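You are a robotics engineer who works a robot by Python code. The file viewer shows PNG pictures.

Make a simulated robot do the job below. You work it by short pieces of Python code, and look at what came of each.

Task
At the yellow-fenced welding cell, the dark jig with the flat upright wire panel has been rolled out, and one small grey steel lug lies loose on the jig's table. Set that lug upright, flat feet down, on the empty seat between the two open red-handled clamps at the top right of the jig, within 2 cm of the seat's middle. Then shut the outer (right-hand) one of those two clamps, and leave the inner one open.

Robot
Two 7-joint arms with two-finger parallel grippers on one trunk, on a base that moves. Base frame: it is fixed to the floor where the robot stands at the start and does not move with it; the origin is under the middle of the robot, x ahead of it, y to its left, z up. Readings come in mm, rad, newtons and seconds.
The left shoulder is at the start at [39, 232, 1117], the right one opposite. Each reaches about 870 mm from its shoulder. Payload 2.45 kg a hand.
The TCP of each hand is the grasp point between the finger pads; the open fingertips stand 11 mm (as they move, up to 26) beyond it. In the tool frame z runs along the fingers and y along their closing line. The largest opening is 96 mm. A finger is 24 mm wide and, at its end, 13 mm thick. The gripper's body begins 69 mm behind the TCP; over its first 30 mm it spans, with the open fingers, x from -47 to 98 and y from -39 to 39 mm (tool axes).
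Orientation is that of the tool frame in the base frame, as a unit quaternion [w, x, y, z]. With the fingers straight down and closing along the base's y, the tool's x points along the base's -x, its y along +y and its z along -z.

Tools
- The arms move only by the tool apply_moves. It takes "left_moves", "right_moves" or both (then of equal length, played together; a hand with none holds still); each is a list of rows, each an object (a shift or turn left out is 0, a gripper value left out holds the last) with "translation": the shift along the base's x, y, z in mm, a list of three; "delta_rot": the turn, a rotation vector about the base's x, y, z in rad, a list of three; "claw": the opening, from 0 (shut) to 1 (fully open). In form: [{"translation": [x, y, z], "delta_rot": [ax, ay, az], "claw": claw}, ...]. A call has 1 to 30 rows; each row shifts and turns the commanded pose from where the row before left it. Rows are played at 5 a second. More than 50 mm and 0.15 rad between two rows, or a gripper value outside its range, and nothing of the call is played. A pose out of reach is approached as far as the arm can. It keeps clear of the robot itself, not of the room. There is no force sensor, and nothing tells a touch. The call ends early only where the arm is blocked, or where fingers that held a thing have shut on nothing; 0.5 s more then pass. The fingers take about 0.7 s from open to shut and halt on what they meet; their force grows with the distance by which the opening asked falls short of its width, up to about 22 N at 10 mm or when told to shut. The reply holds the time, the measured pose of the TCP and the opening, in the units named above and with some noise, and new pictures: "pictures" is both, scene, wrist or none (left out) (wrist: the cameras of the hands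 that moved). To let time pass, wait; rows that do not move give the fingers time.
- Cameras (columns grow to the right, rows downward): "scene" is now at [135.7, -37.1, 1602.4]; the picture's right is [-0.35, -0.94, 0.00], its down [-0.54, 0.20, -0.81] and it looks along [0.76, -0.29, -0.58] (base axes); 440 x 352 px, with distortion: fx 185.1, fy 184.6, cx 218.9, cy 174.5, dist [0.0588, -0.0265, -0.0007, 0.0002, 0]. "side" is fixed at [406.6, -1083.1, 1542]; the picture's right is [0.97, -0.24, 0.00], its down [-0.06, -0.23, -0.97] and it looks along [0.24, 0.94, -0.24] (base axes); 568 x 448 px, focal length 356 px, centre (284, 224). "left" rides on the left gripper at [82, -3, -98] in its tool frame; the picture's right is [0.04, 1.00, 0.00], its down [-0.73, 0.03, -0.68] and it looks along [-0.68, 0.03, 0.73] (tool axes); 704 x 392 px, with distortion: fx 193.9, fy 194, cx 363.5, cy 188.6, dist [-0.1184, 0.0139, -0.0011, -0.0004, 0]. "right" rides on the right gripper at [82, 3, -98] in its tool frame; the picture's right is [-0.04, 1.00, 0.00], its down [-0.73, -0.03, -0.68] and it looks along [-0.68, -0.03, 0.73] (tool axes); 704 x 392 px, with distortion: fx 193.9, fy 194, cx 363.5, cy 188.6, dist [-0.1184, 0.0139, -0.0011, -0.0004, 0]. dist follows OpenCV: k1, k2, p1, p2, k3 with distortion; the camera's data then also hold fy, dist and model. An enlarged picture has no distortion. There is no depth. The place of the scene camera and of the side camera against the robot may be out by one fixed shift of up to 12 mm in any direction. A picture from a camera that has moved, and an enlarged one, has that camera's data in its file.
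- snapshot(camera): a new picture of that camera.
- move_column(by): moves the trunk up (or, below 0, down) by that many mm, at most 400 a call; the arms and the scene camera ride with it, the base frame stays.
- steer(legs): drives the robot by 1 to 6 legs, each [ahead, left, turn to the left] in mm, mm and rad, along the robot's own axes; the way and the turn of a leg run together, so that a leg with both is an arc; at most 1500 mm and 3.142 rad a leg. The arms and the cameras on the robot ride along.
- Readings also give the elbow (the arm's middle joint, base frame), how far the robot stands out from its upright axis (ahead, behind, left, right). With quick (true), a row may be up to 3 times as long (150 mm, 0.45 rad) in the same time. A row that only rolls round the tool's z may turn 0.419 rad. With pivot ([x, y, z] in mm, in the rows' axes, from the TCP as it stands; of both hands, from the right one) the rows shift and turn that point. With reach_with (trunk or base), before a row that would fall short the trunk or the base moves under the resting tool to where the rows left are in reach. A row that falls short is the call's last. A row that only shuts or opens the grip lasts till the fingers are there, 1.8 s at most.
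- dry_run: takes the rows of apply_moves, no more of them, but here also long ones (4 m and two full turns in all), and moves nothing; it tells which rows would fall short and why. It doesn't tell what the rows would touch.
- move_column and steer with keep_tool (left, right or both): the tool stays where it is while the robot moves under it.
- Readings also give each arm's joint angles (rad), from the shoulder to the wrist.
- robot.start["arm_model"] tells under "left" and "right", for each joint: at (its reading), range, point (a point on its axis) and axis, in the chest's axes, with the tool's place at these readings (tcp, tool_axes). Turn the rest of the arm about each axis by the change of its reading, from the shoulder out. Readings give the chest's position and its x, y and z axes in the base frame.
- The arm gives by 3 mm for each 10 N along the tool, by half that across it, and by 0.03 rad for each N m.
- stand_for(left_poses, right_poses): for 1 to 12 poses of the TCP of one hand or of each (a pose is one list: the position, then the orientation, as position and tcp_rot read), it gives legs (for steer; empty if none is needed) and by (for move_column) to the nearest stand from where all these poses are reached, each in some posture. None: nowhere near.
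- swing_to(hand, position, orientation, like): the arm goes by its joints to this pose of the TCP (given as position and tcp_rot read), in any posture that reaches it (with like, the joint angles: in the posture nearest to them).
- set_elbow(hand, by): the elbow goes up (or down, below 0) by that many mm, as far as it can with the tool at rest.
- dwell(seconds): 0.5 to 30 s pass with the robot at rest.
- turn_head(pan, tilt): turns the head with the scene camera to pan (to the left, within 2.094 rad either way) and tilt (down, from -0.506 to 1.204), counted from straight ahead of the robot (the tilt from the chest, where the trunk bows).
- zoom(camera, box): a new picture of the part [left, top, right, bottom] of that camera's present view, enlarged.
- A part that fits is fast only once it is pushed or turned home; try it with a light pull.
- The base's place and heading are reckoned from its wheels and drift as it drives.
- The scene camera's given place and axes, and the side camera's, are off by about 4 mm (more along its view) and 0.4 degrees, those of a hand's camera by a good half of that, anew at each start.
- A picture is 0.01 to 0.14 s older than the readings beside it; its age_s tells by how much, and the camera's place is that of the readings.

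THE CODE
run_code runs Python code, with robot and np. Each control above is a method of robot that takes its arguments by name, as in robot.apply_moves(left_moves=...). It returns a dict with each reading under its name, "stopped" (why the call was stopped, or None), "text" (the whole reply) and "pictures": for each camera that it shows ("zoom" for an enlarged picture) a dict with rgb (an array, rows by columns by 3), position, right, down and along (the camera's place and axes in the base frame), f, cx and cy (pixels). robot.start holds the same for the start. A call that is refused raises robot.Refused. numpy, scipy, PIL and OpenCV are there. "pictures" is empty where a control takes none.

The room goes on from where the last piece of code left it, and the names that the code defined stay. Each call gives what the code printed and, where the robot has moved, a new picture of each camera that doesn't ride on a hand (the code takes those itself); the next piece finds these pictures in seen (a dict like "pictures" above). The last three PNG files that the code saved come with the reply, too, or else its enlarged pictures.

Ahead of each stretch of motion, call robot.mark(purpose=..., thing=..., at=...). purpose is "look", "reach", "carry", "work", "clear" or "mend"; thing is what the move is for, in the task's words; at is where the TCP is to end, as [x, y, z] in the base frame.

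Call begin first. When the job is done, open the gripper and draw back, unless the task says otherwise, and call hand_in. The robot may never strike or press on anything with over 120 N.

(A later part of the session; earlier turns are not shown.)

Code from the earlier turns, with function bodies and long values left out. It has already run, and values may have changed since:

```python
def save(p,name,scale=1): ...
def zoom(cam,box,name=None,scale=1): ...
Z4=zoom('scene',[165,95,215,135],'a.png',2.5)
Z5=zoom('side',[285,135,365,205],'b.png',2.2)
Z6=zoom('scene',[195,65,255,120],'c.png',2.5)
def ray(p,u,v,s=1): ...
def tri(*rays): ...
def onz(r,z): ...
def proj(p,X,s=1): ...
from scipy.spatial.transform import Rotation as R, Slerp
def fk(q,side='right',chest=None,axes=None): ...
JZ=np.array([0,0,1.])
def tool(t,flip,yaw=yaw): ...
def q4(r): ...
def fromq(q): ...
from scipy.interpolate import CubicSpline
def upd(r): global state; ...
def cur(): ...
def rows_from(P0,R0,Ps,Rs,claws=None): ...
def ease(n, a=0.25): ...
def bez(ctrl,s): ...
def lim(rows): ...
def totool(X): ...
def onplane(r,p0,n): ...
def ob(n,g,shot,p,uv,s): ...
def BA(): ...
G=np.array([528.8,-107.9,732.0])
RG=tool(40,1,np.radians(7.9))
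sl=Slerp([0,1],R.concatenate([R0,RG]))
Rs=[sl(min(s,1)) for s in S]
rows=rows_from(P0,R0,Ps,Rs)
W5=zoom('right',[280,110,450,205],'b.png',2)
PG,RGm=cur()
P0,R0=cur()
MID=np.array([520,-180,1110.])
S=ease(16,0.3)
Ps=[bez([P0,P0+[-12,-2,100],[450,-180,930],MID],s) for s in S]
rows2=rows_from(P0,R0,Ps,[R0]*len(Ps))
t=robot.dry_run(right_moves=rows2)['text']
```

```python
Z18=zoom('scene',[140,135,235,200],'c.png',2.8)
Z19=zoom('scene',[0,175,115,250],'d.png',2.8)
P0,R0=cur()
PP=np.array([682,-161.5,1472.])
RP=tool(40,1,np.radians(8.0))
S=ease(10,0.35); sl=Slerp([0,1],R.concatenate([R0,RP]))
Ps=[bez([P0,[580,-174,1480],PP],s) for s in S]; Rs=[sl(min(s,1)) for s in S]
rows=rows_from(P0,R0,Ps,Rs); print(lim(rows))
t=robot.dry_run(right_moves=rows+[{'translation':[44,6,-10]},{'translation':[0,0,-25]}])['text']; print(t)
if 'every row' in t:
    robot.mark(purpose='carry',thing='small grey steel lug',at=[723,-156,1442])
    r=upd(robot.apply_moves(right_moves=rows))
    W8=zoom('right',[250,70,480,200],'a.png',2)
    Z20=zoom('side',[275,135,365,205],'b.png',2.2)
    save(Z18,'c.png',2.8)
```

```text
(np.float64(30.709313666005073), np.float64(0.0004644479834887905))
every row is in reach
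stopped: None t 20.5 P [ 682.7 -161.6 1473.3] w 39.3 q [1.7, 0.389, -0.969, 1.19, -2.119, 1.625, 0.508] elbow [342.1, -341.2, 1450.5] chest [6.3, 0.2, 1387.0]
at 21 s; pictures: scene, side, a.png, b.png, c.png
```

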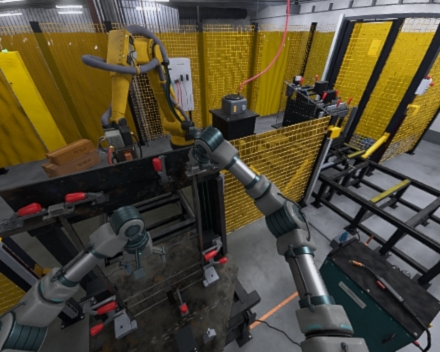

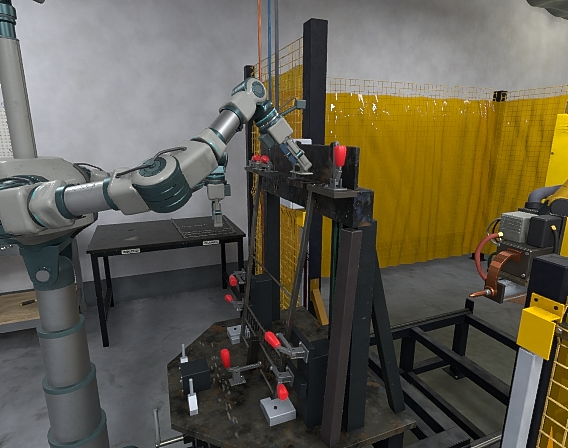

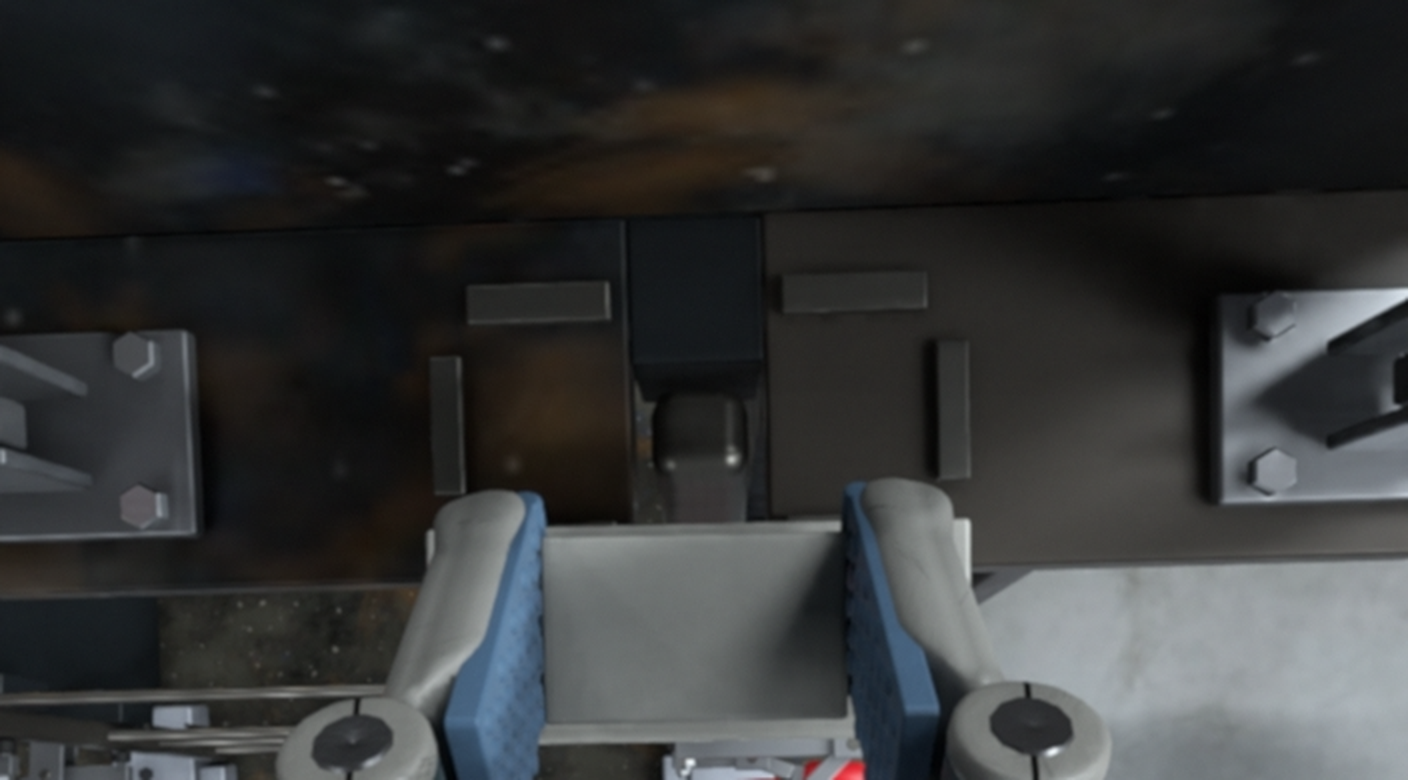

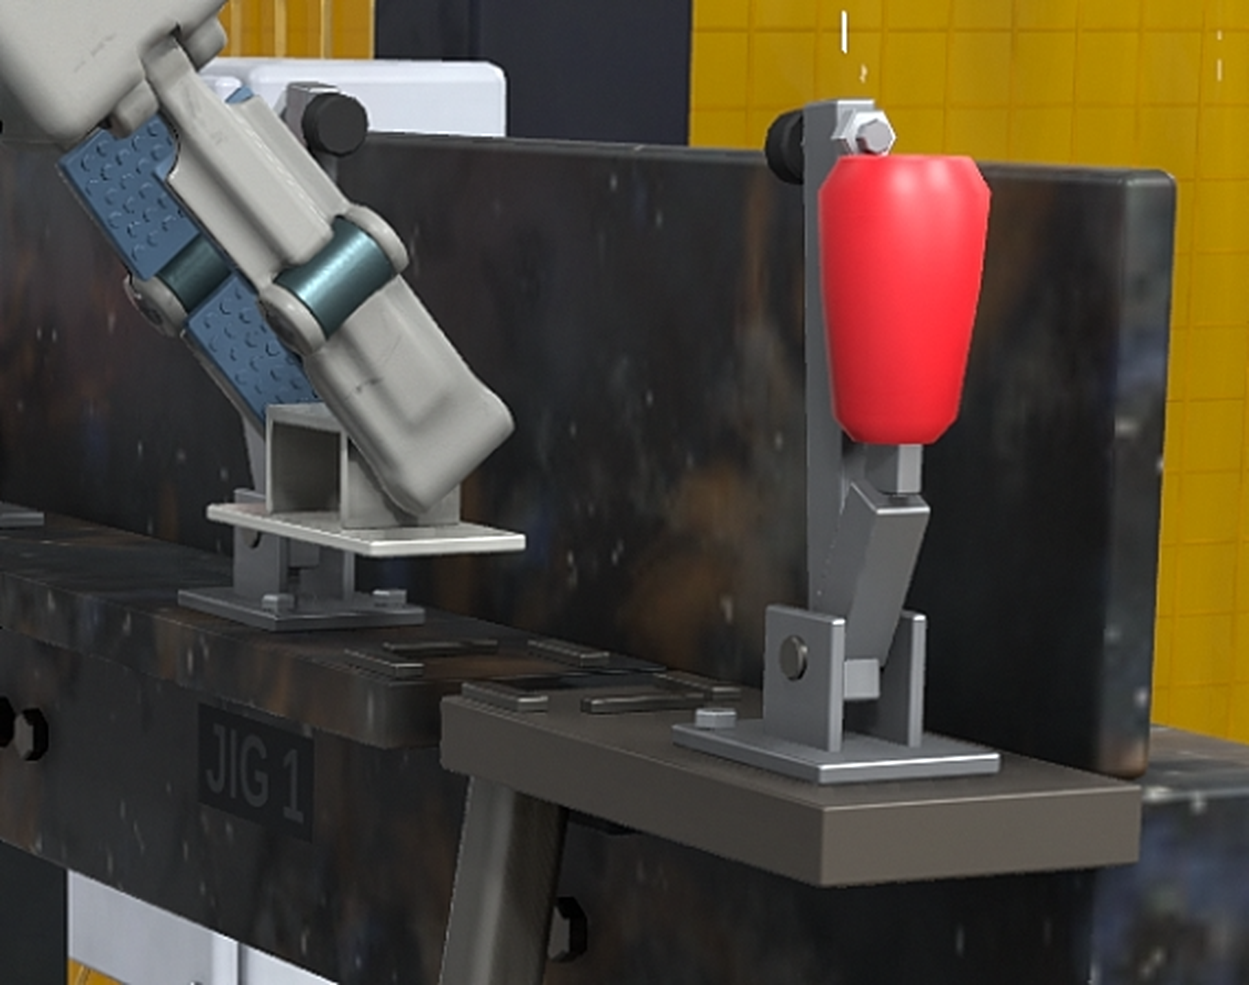

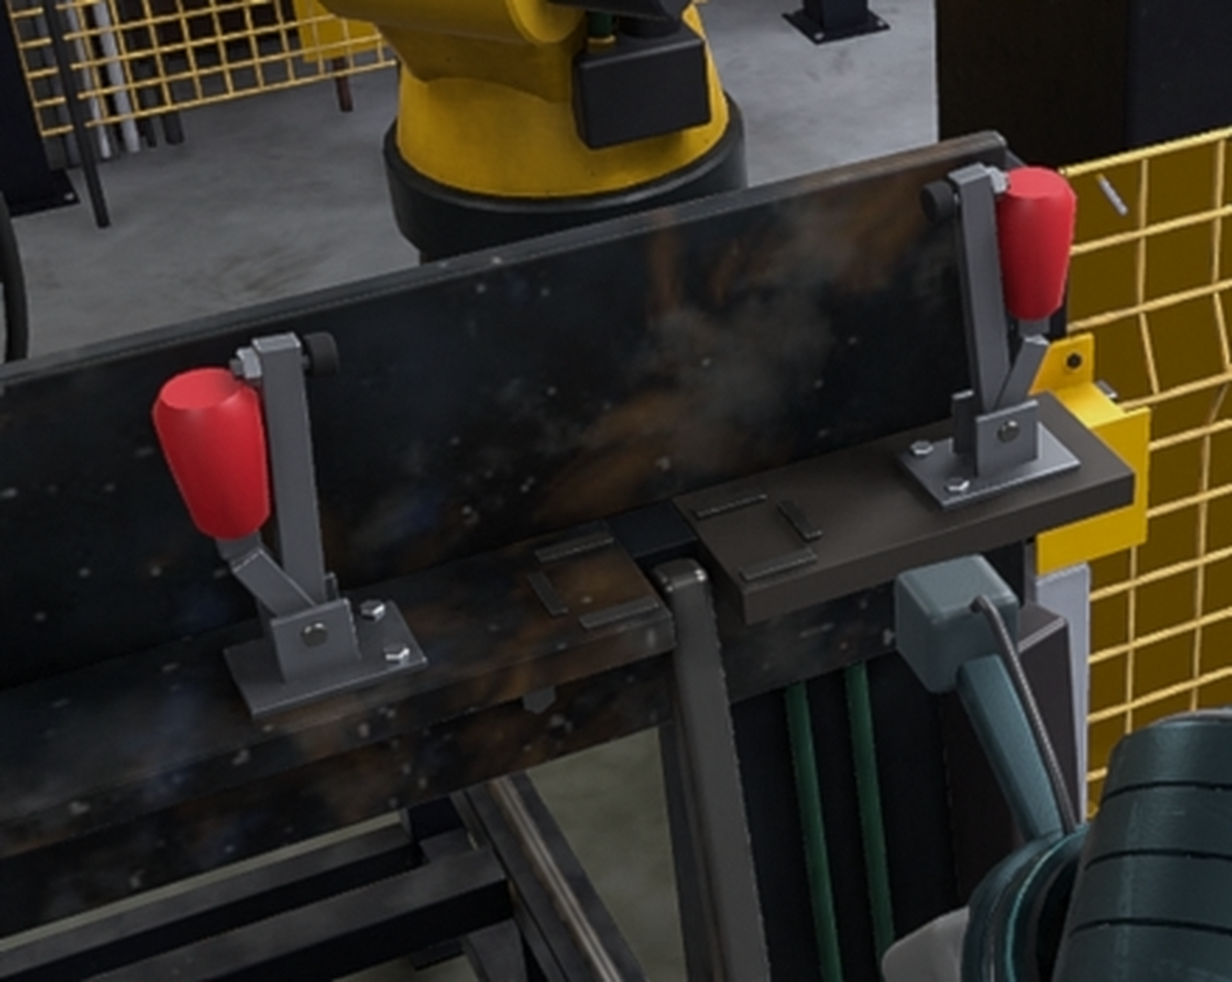

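```python
for k,l in {
 'rib Lend in-front':[('right','r3',W8,(465,493),2),('scene','s0',Z4,(277,451),2.5),('side','d',Z5,(318,647),2.2)],
 'rib Lend in-back':[('right','r3',W8,(461,357),2),('scene','s0',Z4,(222,403),2.5),('side','d',Z5,(426,643),2.2)],
 'rib Rend out-front':[('right','r3',W8,(970,476),2),('scene','s0',Z4,(858,353),2.5),('side','d',Z5,(521,704),2.2)],
 'rib Rend in-front':[('right','r3',W8,(939,477),2),('scene','s0',Z4,(828,358),2.5),('side','d',Z5,(510,701),2.2)],
 'rib Rend in-back':[('right','r3',W8,(938,340),2),('scene','s0',Z4,(760,319),2.5)],
 'rib Lback RF':[('right','r3',W8,(610,318),2),('scene','s0',Z4,(388,364),2.5),('side','d',Z5,(503,657),2.2)],
 'rib Rback LF':[('right','r3',W8,(783,310),2),('scene','s0',Z4,(581,333),2.5)],
 'rib Rback RF':[('right','r3',W8,(927,306),2),('scene','s0',Z4,(734,308),2.5),('side','d',Z5,(640,690),2.2)],
 'rib Rfront LB':[('right','r3',W8,(788,516),2),('scene','s0',Z4,(673,399),2.5)],
 'cbase LF':[('right','r3',W8,(1224,501),2)],
 'obolt':[('right','r3',W8,(1277,470),2),('scene','s0',Z6,(431,680),2.5),('side','d',Z5,(647,714),2.2)],
 'held RB':[('right','r3',W8,(969,519),2),('side','d',Z20,(524,535),2.2)],
 'held topLF':[('right','r3',W8,(546,723),2),('side','d',Z20,(266,406),2.2)],
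 }.items():
    for g,sh,p,uv,s in l: ob(k,g,sh,p,uv,s)
CAL,corr=BA()
def cray(g,sh,p,uv,s): return corr(CAL,g,sh,p,ray(p,uv[0],uv[1],s)[1])
```

```text
cost 39.22111515708258
common [-1.   1.6 -2.6] [2.6 2.7 2.8]
side [ 0.1 -0.2  1.6 -3.4  4.7  1.2] [2.5 2.3 2.9 1.8 2.2 1.1]
scene [ 0.4  0.8  0.2 -2.8 -1.5  3.7] [2.5 2.3 2.8 2.2 2.6 1.9]
right [-0.1 -1.8  1.1  2.8 -0.9 -2.7] [0.6 0.9 1.4 1.8 1.7 2. ]
fin [11.3 29.8 19.1] [0.2 0.3 1.5]
tcp [ 0.4 -0.3  0.3] [0.5 0.4 0.5]
d [ 0.  0.  0. -0.  0. -0.] [0. 0. 0. 0. 0. 0.]
r0 [-0.2  0.2 -0.3  0.3  1.   0.4] [0.5 0.5 0.5 1.4 1.4 1.4]
r1 [ 0.3 -0.2 -0.2  0.2 -0.3 -0.4] [0.4 0.4 0.4 1.3 1.3 1.3]
r2 [-0.5  0.2  0.1  0.2  0.6  0.1] [0.4 0.4 0.5 1.5 1.5 1.5]
r3 [-0.   0.2  0.2  0.3  0.1  0.8] [0.5 0.5 0.5 1.5 1.5 1.4]
s0 [-0.  -0.  -0.   0.4  0.1 -0.1] [0.5 0.5 0.5 1.4 1.4 1.5]
arm top [ 740.6 -265.9 1524.1] [1.1 0.9 1.6]
base LF [514.  -70.2 704.6] [0.8 0.5 1.5]
base RB [ 555.8 -144.6  704.3] [0.8 0.5 1.5]
base RF [ 524.8 -148.9  704.6] [0.8 0.5 1.5]
bolt [ 607.3 -188.1  738.1] [0.8 0.5 1.5]
cbase LF [ 720.4 -247.4 1414.2] [1.  0.8 1.6]
cbase RF [ 728.  -299.4 1414.7] [1.  0.9 1.6]
cbolt [534.8  -7.5 710.1] [0.9 0.9 1.7]
cheek LF [ 731.4 -263.5 1437.8] [1.  0.8 1.6]
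cheek RF [ 734.3 -286.7 1437.7] [1.  0.9 1.6]
cpin [512.5  -7.2 747.5] [0.9 1.3 1.9]
fcorner [ 298.4 -134.5  701.9] [0.9 1.1 1.9]
handle bot [ 743.1 -287.5 1468.1] [1.  0.9 1.6]
handle top [ 743.4 -288.9 1515.4] [1.1 0.9 1.6]
held RB [ 708.2 -198.4 1444.2] [1.  0.8 1.6]
held topLF [ 673.5 -143.6 1464.7] [1.  0.8 1.6]
lpin [334.4 118.1 805.1] [1.1 1.5 1.6]
marm [595.   14.8 758.2] [0.9 0.7 1.5]
mh [473.8  -1.7 832.4] [0.9 0.6 1.5]
obolt [ 725.8 -253.9 1417.8] [1.  0.8 1.6]
pin [ 731.8 -275.3 1430.1] [1.  0.8 1.6]
rib Lback RF [ 740.2 -139.2 1413.7] [1.  0.7 1.6]
rib Lend in-back [ 731.9 -113.8 1413.4] [1.  0.8 1.6]
rib Lend in-front [ 708.2 -117.1 1413.6] [1.  0.7 1.6]
rib Rback LF [ 745.1 -169.  1413.5] [1.1 0.8 1.6]
rib Rback RF [ 748.  -193.4 1413.7] [1.  0.8 1.6]
rib Rend in-back [ 742.8 -196.  1413.2] [1.1 0.8 1.6]
rib Rend in-front [ 719.7 -199.4 1413.4] [1.  0.7 1.6]
rib Rend out-front [ 720.3 -204.4 1413.5] [1.  0.7 1.6]
rib Rfront LB [ 710.2 -173.8 1413.4] [1.  0.7 1.6]
rpin [362.1 -88.9 807.6] [0.8 0.7 1.5]
shelf LF bot [ 701.3 -172.4 1397.4] [1.  0.8 1.6]
shelf LF top [ 701.3 -172.6 1410.4] [1.  0.8 1.6]
shelf RB top [ 782.3 -309.7 1410.5] [1.  0.9 1.6]
shelf RF bot [ 721.5 -317.6 1397.3] [1.  0.9 1.6]
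shelf RF top [ 721.3 -317.2 1410.4] [1.  0.9 1.6]
tbolt [ 623.6 -307.2  706.7] [1.2 1.  2.2]
tcorner [ 608.8 -359.2  703.3] [1.1 1.  2.1]
top LB [544.1 -86.7 725.6] [0.8 0.5 1.5]
top LF [520.8 -90.1 725.7] [0.8 0.5 1.5]
top RB [ 549.  -124.7  725.9] [0.8 0.4 1.5]
top RF [ 525.9 -128.   725.9] [0.8 0.4 1.5]
at 21 s; pictures: none, as the robot has not moved
```

```python
X=CAL['X']
yaw=np.radians(7.9); JX=np.array([np.cos(yaw),np.sin(yaw),0]);JY=np.array([-np.sin(yaw),np.cos(yaw),0]); J=np.c_[JX,JY,JZ]
j=lambda p: np.array(p)@J
for k in X:
    if X[k][2]>1300: print(k,j(X[k]))
zt=X['held topLF'][2]+0.3
top=[onz(cray('right','r3',W8,uv,2),zt) for uv in ((546,723),(846,718),(843,532),(543,537))]
print([j(p) for p in top]); lc=np.mean(top,0); print('lug c',j(lc),'tcp',j(cur()[0]))
print('plate back',[j(onz(cray('right','r3',W8,uv,2),1444.0)) for uv in ((428,531),(970,518))])
print('shelf edge',[j(onz(cray('right','r3',W8,uv,2),1410.4)) for uv in ((10,590),(1400,555),(5,238),(1400,190))])
sx=((j(X['rib Lback RF'])[0]+j(X['rib Rback RF'])[0]+j(X['rib Rback LF'])[0])/3+j(X['rib Rfront LB'])[0])/2
sy=np.mean([j(X[k])[1] for k in ('rib Lend in-back','rib Lend in-front','rib Rend in-back','rib Rend in-front')])
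print('seat',sx,sy,J@[sx,sy,1410.4])
# level check from side camera
for uv,yy in (((209,506),lc@JY+39.7),((371,543),lc@JY-39.7),((524,535),lc@JY-39.7),((371,556),lc@JY-39.7)):
    print(j(onplane(cray('side','d',Z20,uv,2.2),JY*yy,JY)))
print((cur()[1]*RGm.inv()).as_rotvec()*1000, PG)
```

```text
arm top [ 697.  -365.2 1524.1]
cbase LF [ 679.6 -344.  1414.2]
cbase RF [ 680.  -396.6 1414.7]
cheek LF [ 688.2 -361.6 1437.8]
cheek RF [ 687.9 -384.9 1437.7]
handle bot [ 696.5 -386.9 1468.1]
handle top [ 696.6 -388.3 1515.4]
held RB [ 674.2 -293.8 1444.2]
held topLF [ 647.4 -234.8 1464.7]
obolt [ 684.  -351.2 1417.8]
pin [ 687.  -373.3 1430.1]
rib Lback RF [ 714.1 -239.6 1413.7]
rib Lend in-back [ 709.3 -213.4 1413.4]
rib Lend in-front [ 685.4 -213.3 1413.6]
rib Rback LF [ 714.8 -269.9 1413.5]
rib Rback RF [ 714.3 -294.4 1413.7]
rib Rend in-back [ 708.8 -296.3 1413.2]
rib Rend in-front [ 685.5 -296.4 1413.4]
rib Rend out-front [ 685.3 -301.4 1413.5]
rib Rfront LB [ 679.6 -269.8 1413.4]
shelf LF bot [ 670.9 -267.2 1397.4]
shelf LF top [ 671.  -267.3 1410.4]
shelf RB top [ 732.4 -414.2 1410.5]
shelf RF bot [ 671.  -413.7 1397.3]
shelf RF top [ 670.8 -413.3 1410.4]
[array([ 647.4, -234.8, 1465. ]), array([ 646.9, -273. , 1465. ]), array([ 670.4, -273.2, 1465. ]), array([ 671. , -235.3, 1465. ])]
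lug c [ 658.9 -254.1 1465. ] tcp [ 654.  -253.9 1473.3]
plate back [array([ 675.1, -214.9, 1444. ]), array([ 674.2, -294. , 1444. ])]
shelf edge [array([ 671.6, -129.2, 1410.4]), array([ 669.6, -376.1, 1410.4]), array([ 733.9, -132.1, 1410.4]), array([ 731.9, -376.1, 1410.4])]
seat 696.9879275216844 -254.83964650170185 [ 725.4 -156.6 1410.4]
[ 644.1 -214.4 1443.6]
[ 642.7 -293.8 1444. ]
[ 674.3 -293.8 1444.2]
[ 642.8 -293.8 1441.6]
[-5.3 -2.9 -8.3] [ 528.9 -108.4  732.3]
at 21 s; pictures: none, as the robot has not moved
```

```python
P0,R0=cur()
PL=P0+J@np.array([38.1,-0.7,-31.2]); RL=R.from_rotvec([0,0,0.004])*R0
H=PL+JZ*6.5
S=ease(7,0.35); sl=Slerp([0,1],R.concatenate([R0,RL]))
Ps=[bez([P0,H+JZ*20-JX*3,H],s) for s in S]; Rs=[sl(min(s,1)) for s in S]
robot.mark(purpose='carry',thing='small grey steel lug',at=list(PL))
r=upd(robot.apply_moves(right_moves=rows_from(P0,R0,Ps,Rs))); print(H,PL)
W9=zoom('right',[280,110,450,205],'a.png',2)
Z21=zoom('side',[292,160,340,198],'b.png',2.2)
```

```text
stopped: None t 22.4 P [ 719.9 -156.  1447.4] w 39.3 q [1.688, 0.319, -0.995, 1.018, -2.143, 1.517, 0.426] elbow [350.3, -315.5, 1445.3] chest [6.4, 0.3, 1387.0]
[ 720.5 -157.1 1448.6] [ 720.5 -157.1 1442.1]
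at 22 s; pictures: scene, side, a.png, b.png
```

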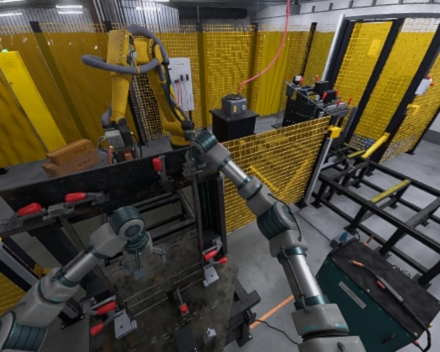

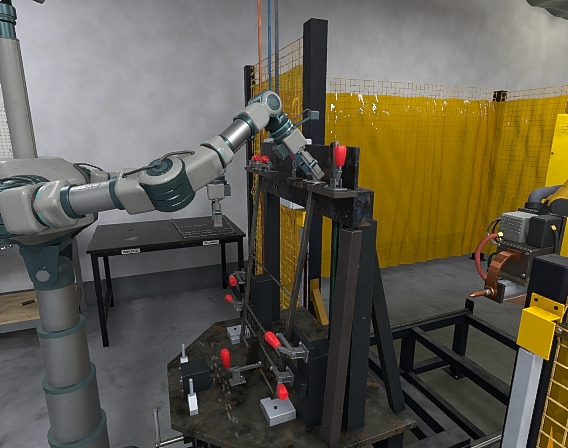

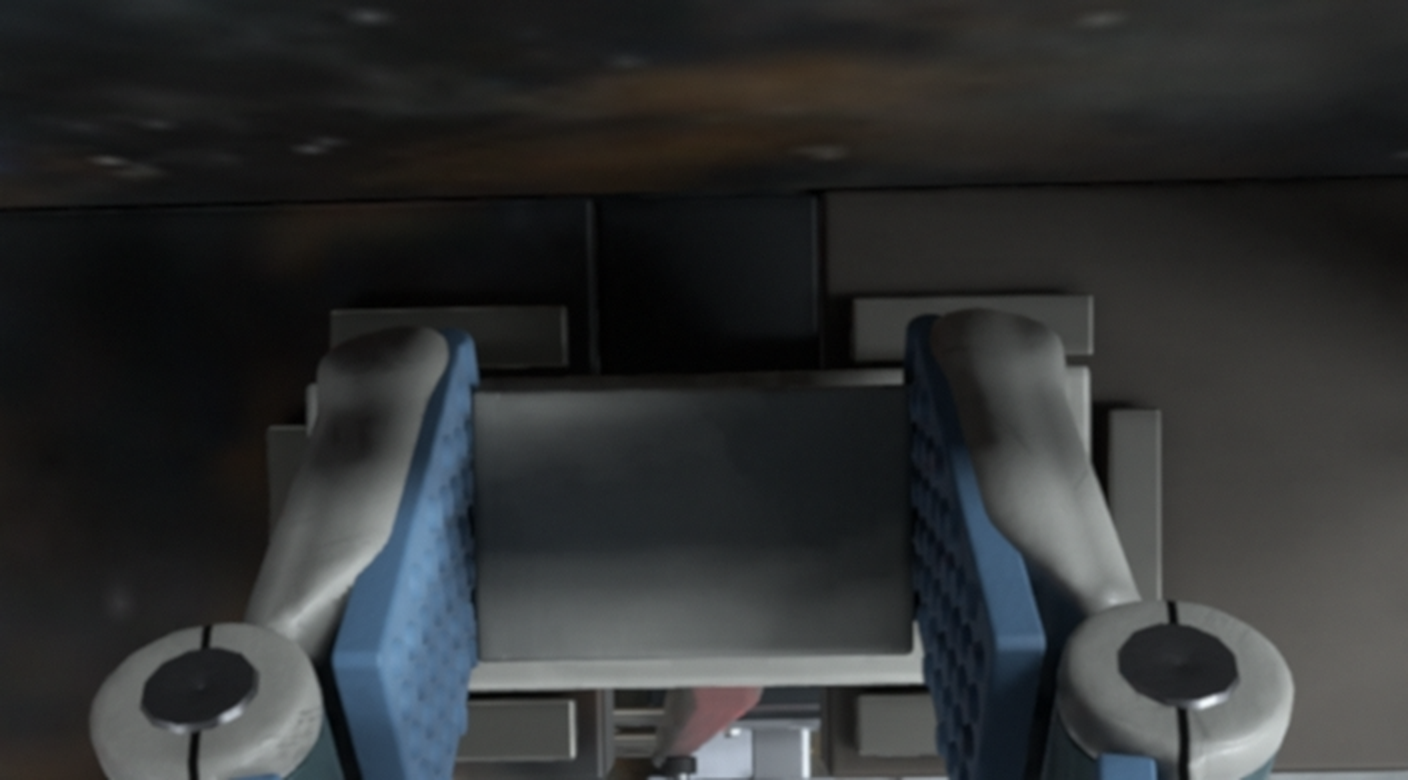

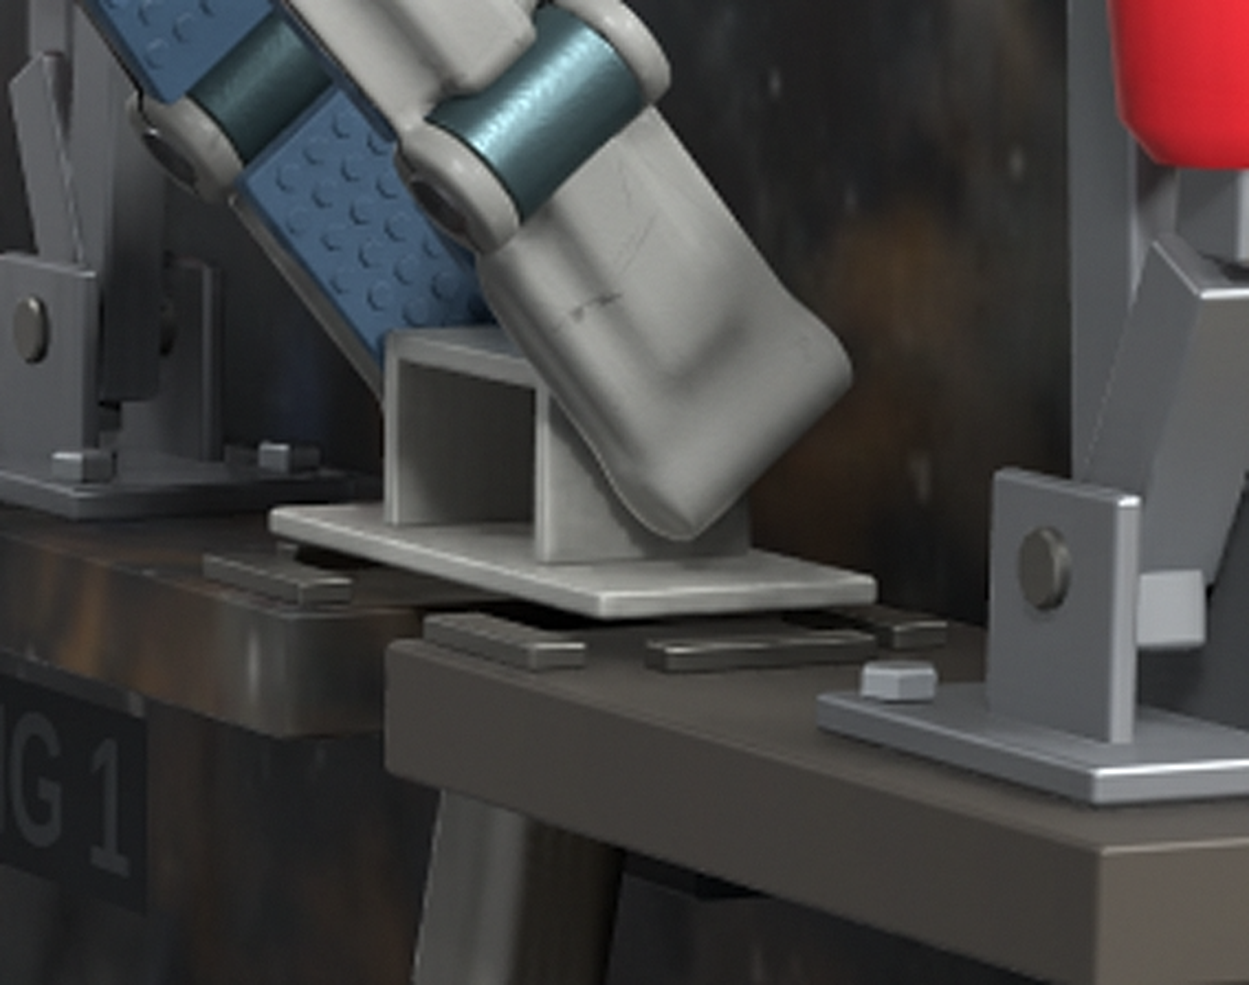

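```python
rows=[{'translation':list(J@np.array([0,-1.4,-1.8]))},{'translation':[0,0,-2.2]},{'translation':[0,0,-1.6]}]
r=upd(robot.apply_moves(right_moves=rows))
W10=zoom('right',[280,110,450,205],'a.png',2)
Z22=zoom('side',[292,160,340,198],'b.png',2.2)
W11=zoom('right',[440,60,704,250],'c.png',2)
```

```text
stopped: None t 23.1 P [ 720.8 -157.4 1442.7] w 39.3 q [1.677, 0.328, -0.997, 1.031, -2.143, 1.511, 0.433] elbow [351.4, -317.4, 1437.3] chest [6.3, 0.4, 1387.1]
at 23 s; pictures: scene, side, a.png, b.png, c.png
```

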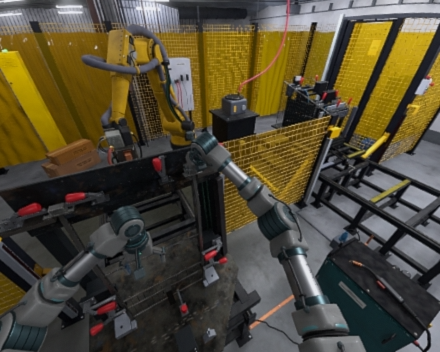

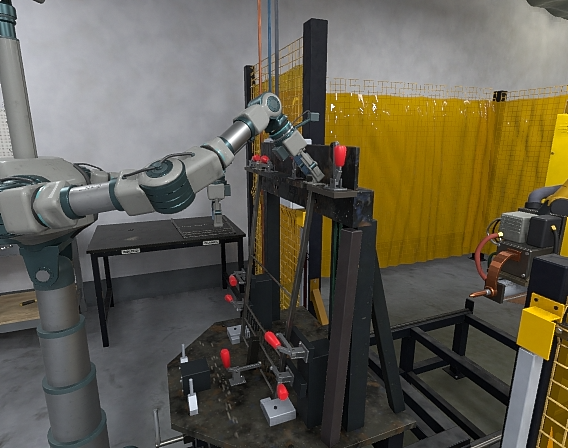

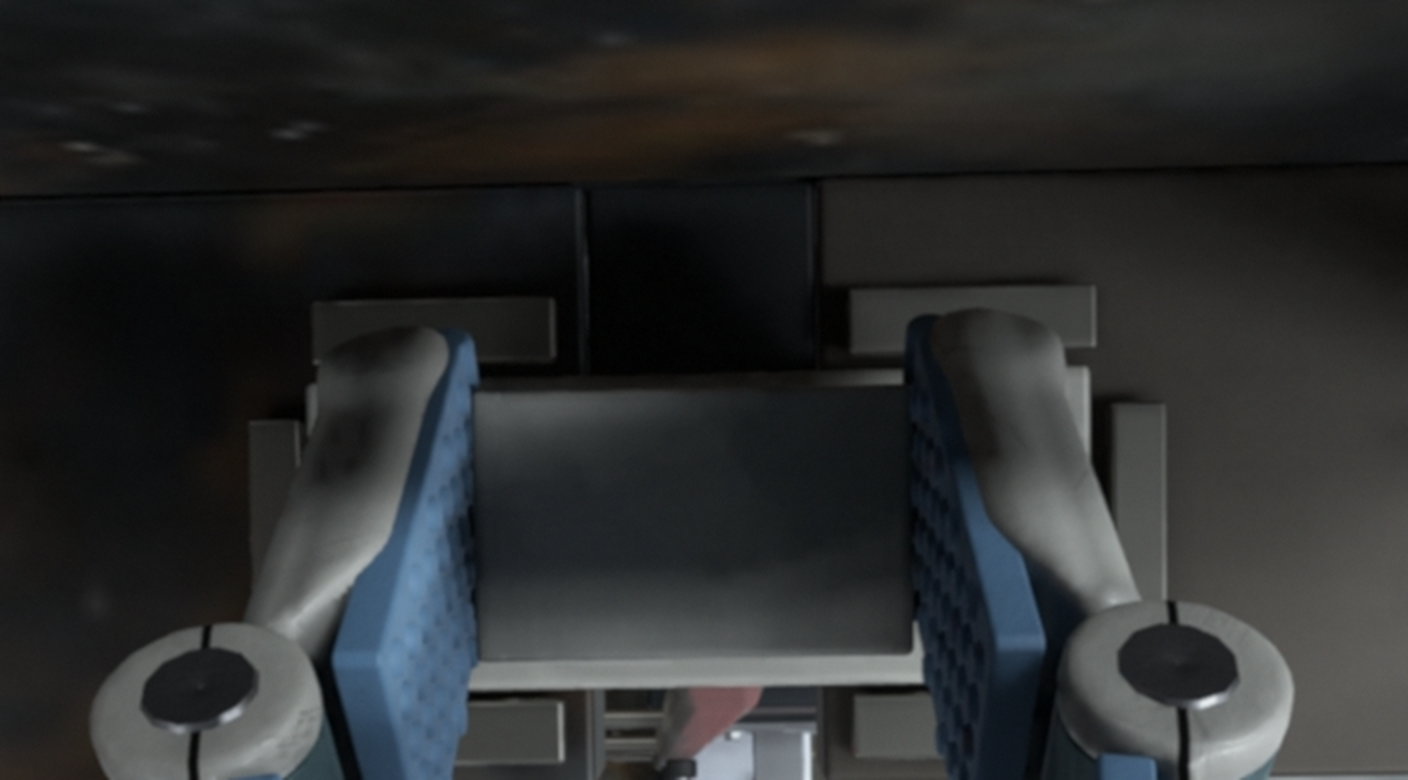

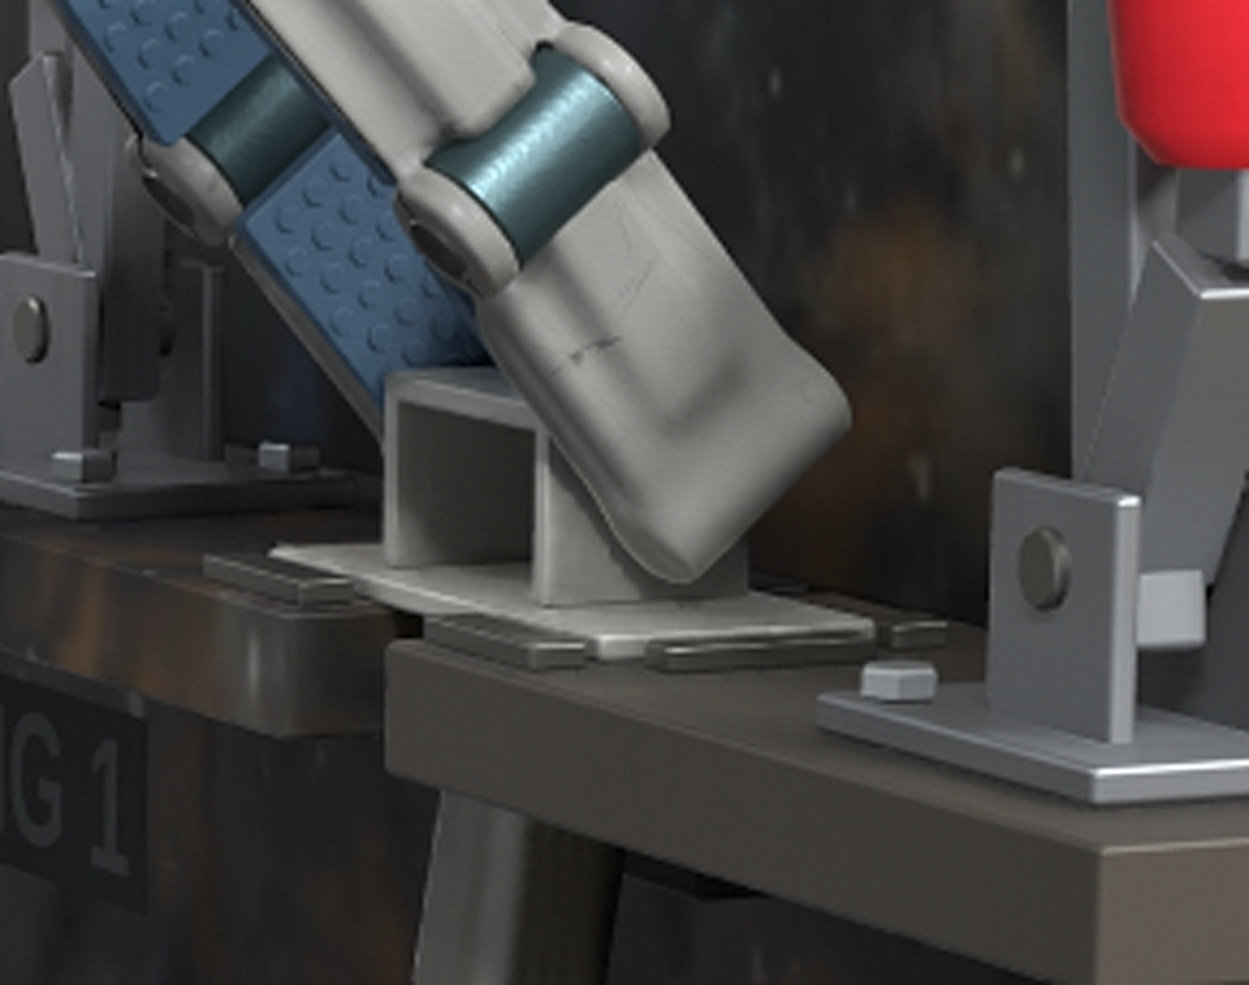

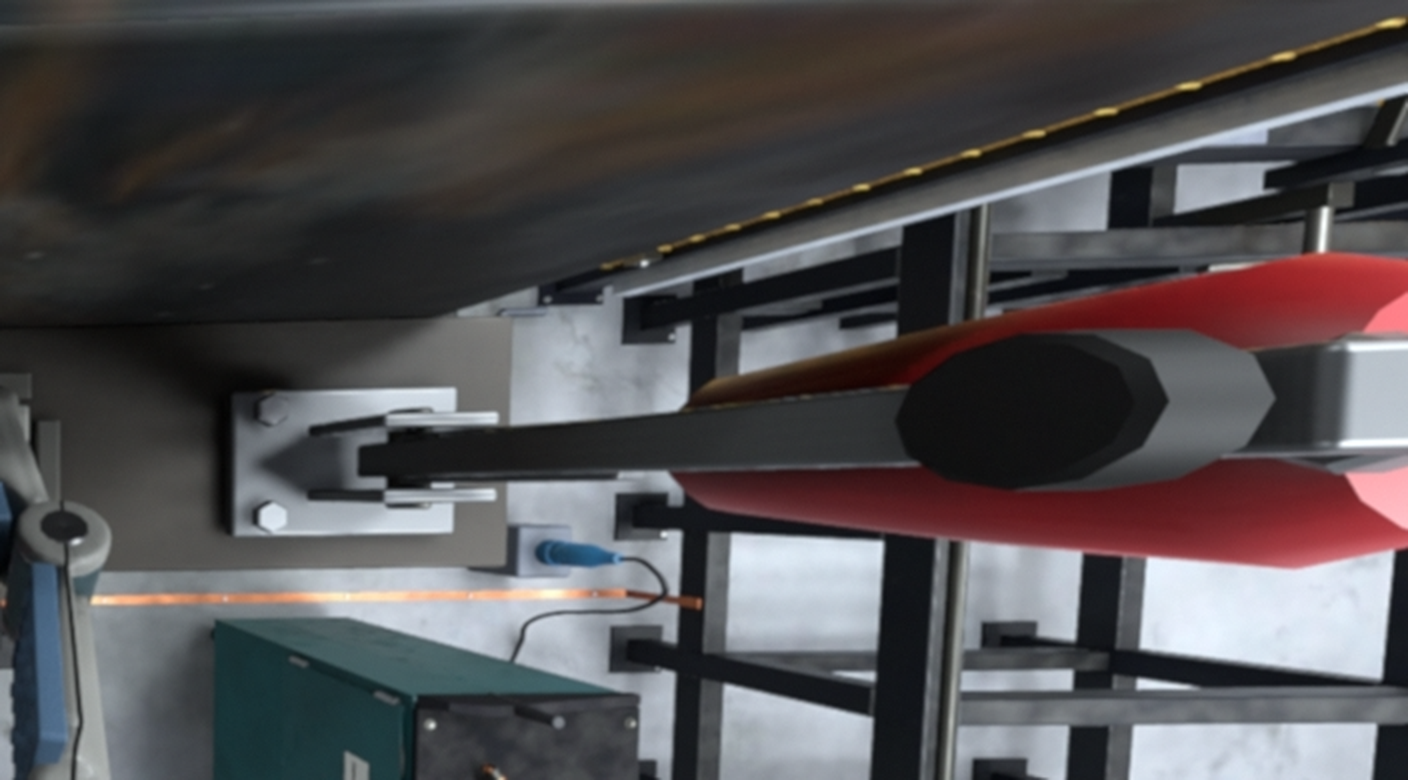

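```python
from scipy.interpolate import PchipInterpolator
PIV=np.array([696.7,-373.3,1430.1]); TT=80
RC=tool(TT,1,np.radians(7.6))
def push_pose(th,a=68,b=30.7):
    th=np.radians(th)
    c=PIV+np.array([0,a*np.sin(th)-b*np.cos(th),a*np.cos(th)+b*np.sin(th)])
    return J@(c+np.array([0,-10,9.2]))-RC.apply([0,0,8])
P0,R0=cur(); p0=j(P0); pe=j(push_pose(-9)); print(p0,pe)
wp=np.array([p0,p0+[-22,0,30],[638,-275,1497],[620,-345,1507],[638,-412,1506],[668,-425,1504.5],pe])
d=np.r_[0,np.cumsum(np.linalg.norm(np.diff(wp,axis=0),axis=1))]; cs=CubicSpline(d/d[-1],wp,bc_type='natural')
S=ease(16,0.25); sl=Slerp([0,1],R.concatenate([R0,RC]))
Ps=[J@cs(s) for s in S]
sm=lambda x:(lambda u:u*u*(3-2*u))(np.clip(x,0,1))
Rs=[sl(sm((s-0.08)/0.85)) for s in S]
claws=[None if s<0.25 else 0.62*(1-np.clip((s-0.2)/0.45,0,1)) for s in S]
rows3=rows_from(P0,R0,Ps,Rs,claws); print(lim(rows3))
for P,Rr,c in zip(Ps,Rs,claws): print(j(P),j(P+Rr.apply([12,0,23])),c)
arc=rows_from(Ps[-1],RC,[push_pose(t) for t in np.linspace(0,90,10)],[RC]*10)
print(robot.dry_run(right_moves=rows3+arc)['text'])
save(Z19,'a.png',2.8)
```

```text
[ 692.3 -255.  1442.7] [ 688.8 -424.2 1503. ]
(np.float64(25.456835483679455), np.float64(0.10195623589920609))
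[ 690.8 -254.7 1445.2] [ 714.7 -254.6 1435.2] None
[ 686.  -254.1 1452.5] [ 709.9 -254.  1442.6] None
[ 677.6 -253.9 1464.4] [ 701.5 -253.7 1454.4] None
[ 663.7 -257.  1478.9] [ 687.9 -256.9 1469.5] None
[ 646.4 -266.9 1491.8] [ 671.  -266.8 1483.6] 0.5511111111111111
[ 632.5 -282.8 1500.3] [ 657.7 -282.7 1494. ] 0.4362962962962963
[ 624.5 -303.5 1504.8] [ 650.1 -303.5 1500.9] 0.3214814814814815
[ 620.8 -327.4 1506.6] [ 646.7 -327.4 1505.3] 0.2066666666666667
[ 619.9 -352.8 1507.1] [ 645.8 -352.8 1508.4] 0.09185185185185185
[ 621.7 -377.8 1507. ] [ 647.4 -377.9 1510.7] 0.0
[ 628.7 -399.9 1506.5] [ 654.  -400.  1512.3] 0.0
[ 643.7 -416.4 1505.7] [ 668.6 -416.5 1512.9] 0.0
[ 662.8 -424.2 1504.8] [ 687.5 -424.3 1512.6] 0.0
[ 677.3 -425.2 1503.9] [ 702.  -425.3 1511.7] 0.0
[ 685.9 -424.5 1503.3] [ 710.7 -424.7 1511.1] 0.0
[ 688.8 -424.2 1503. ] [ 713.6 -424.3 1510.9] 0.0
every row is in reach
at 23 s; pictures: scene, side, a.png
```

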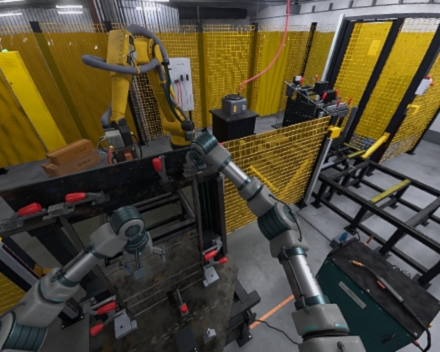

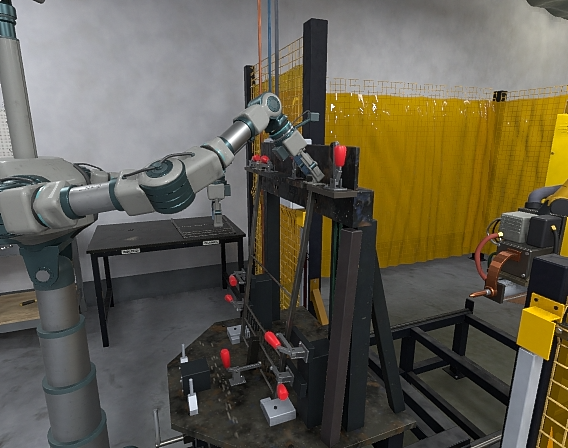

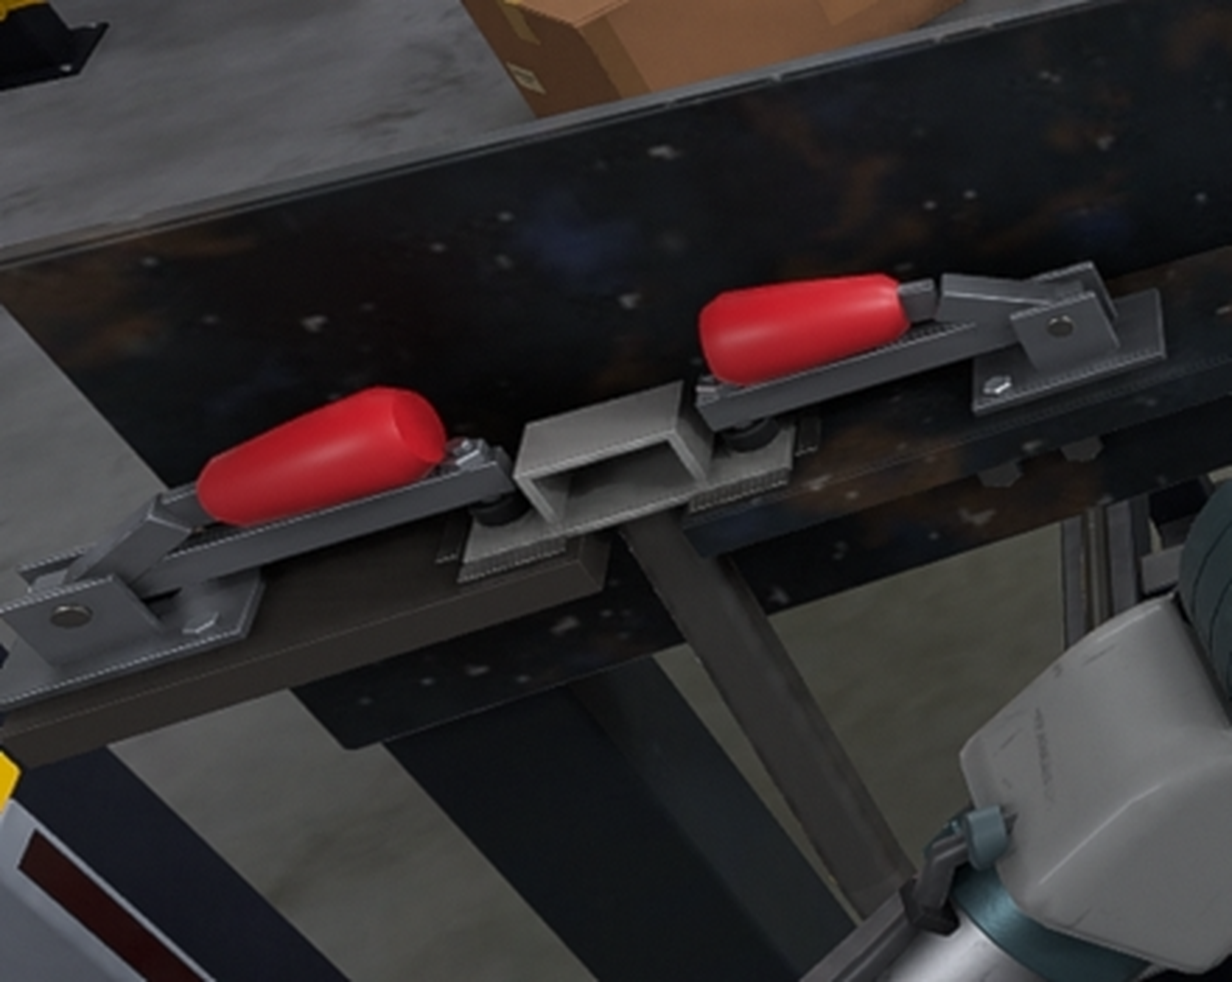

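```python
robot.mark(purpose='clear',thing='small grey steel lug',at=list(Ps[4]))
r=upd(robot.apply_moves(right_moves=[{'claw':0.62}]))
robot.mark(purpose='reach',thing='outer red-handled clamp',at=list(Ps[-1]))
r=upd(robot.apply_moves(right_moves=rows3)); print(j(cur()[0]),(cur()[1]*RC.inv()).as_rotvec()*1000)
W12=zoom('right',[130,100,470,290],'a.png',2)
Z23=zoom('side',[285,130,375,202],'b.png',2.2)
Z24=zoom('scene',[175,125,250,185],'c.png',2.8)
```

```text
stopped: None t 24.0 P [ 719.6 -158.6 1441.4] w 59.8 q [1.676, 0.33, -0.997, 1.033, -2.143, 1.513, 0.433] elbow [351.4, -317.4, 1437.3] chest [6.1, 0.2, 1387.0]
stopped: None t 28.2 P [ 740.4 -327.  1503.1] w 0.0 q [1.419, 0.752, -0.812, 1.379, -2.334, 0.857, 0.4] elbow [287.8, -451.7, 1370.5] chest [5.8, -2.9, 1386.1]
[ 688.4 -425.7 1503.1] [ 3.9  4.5 -3.8]
at 28 s; pictures: scene, side, a.png, b.png, c.png
```

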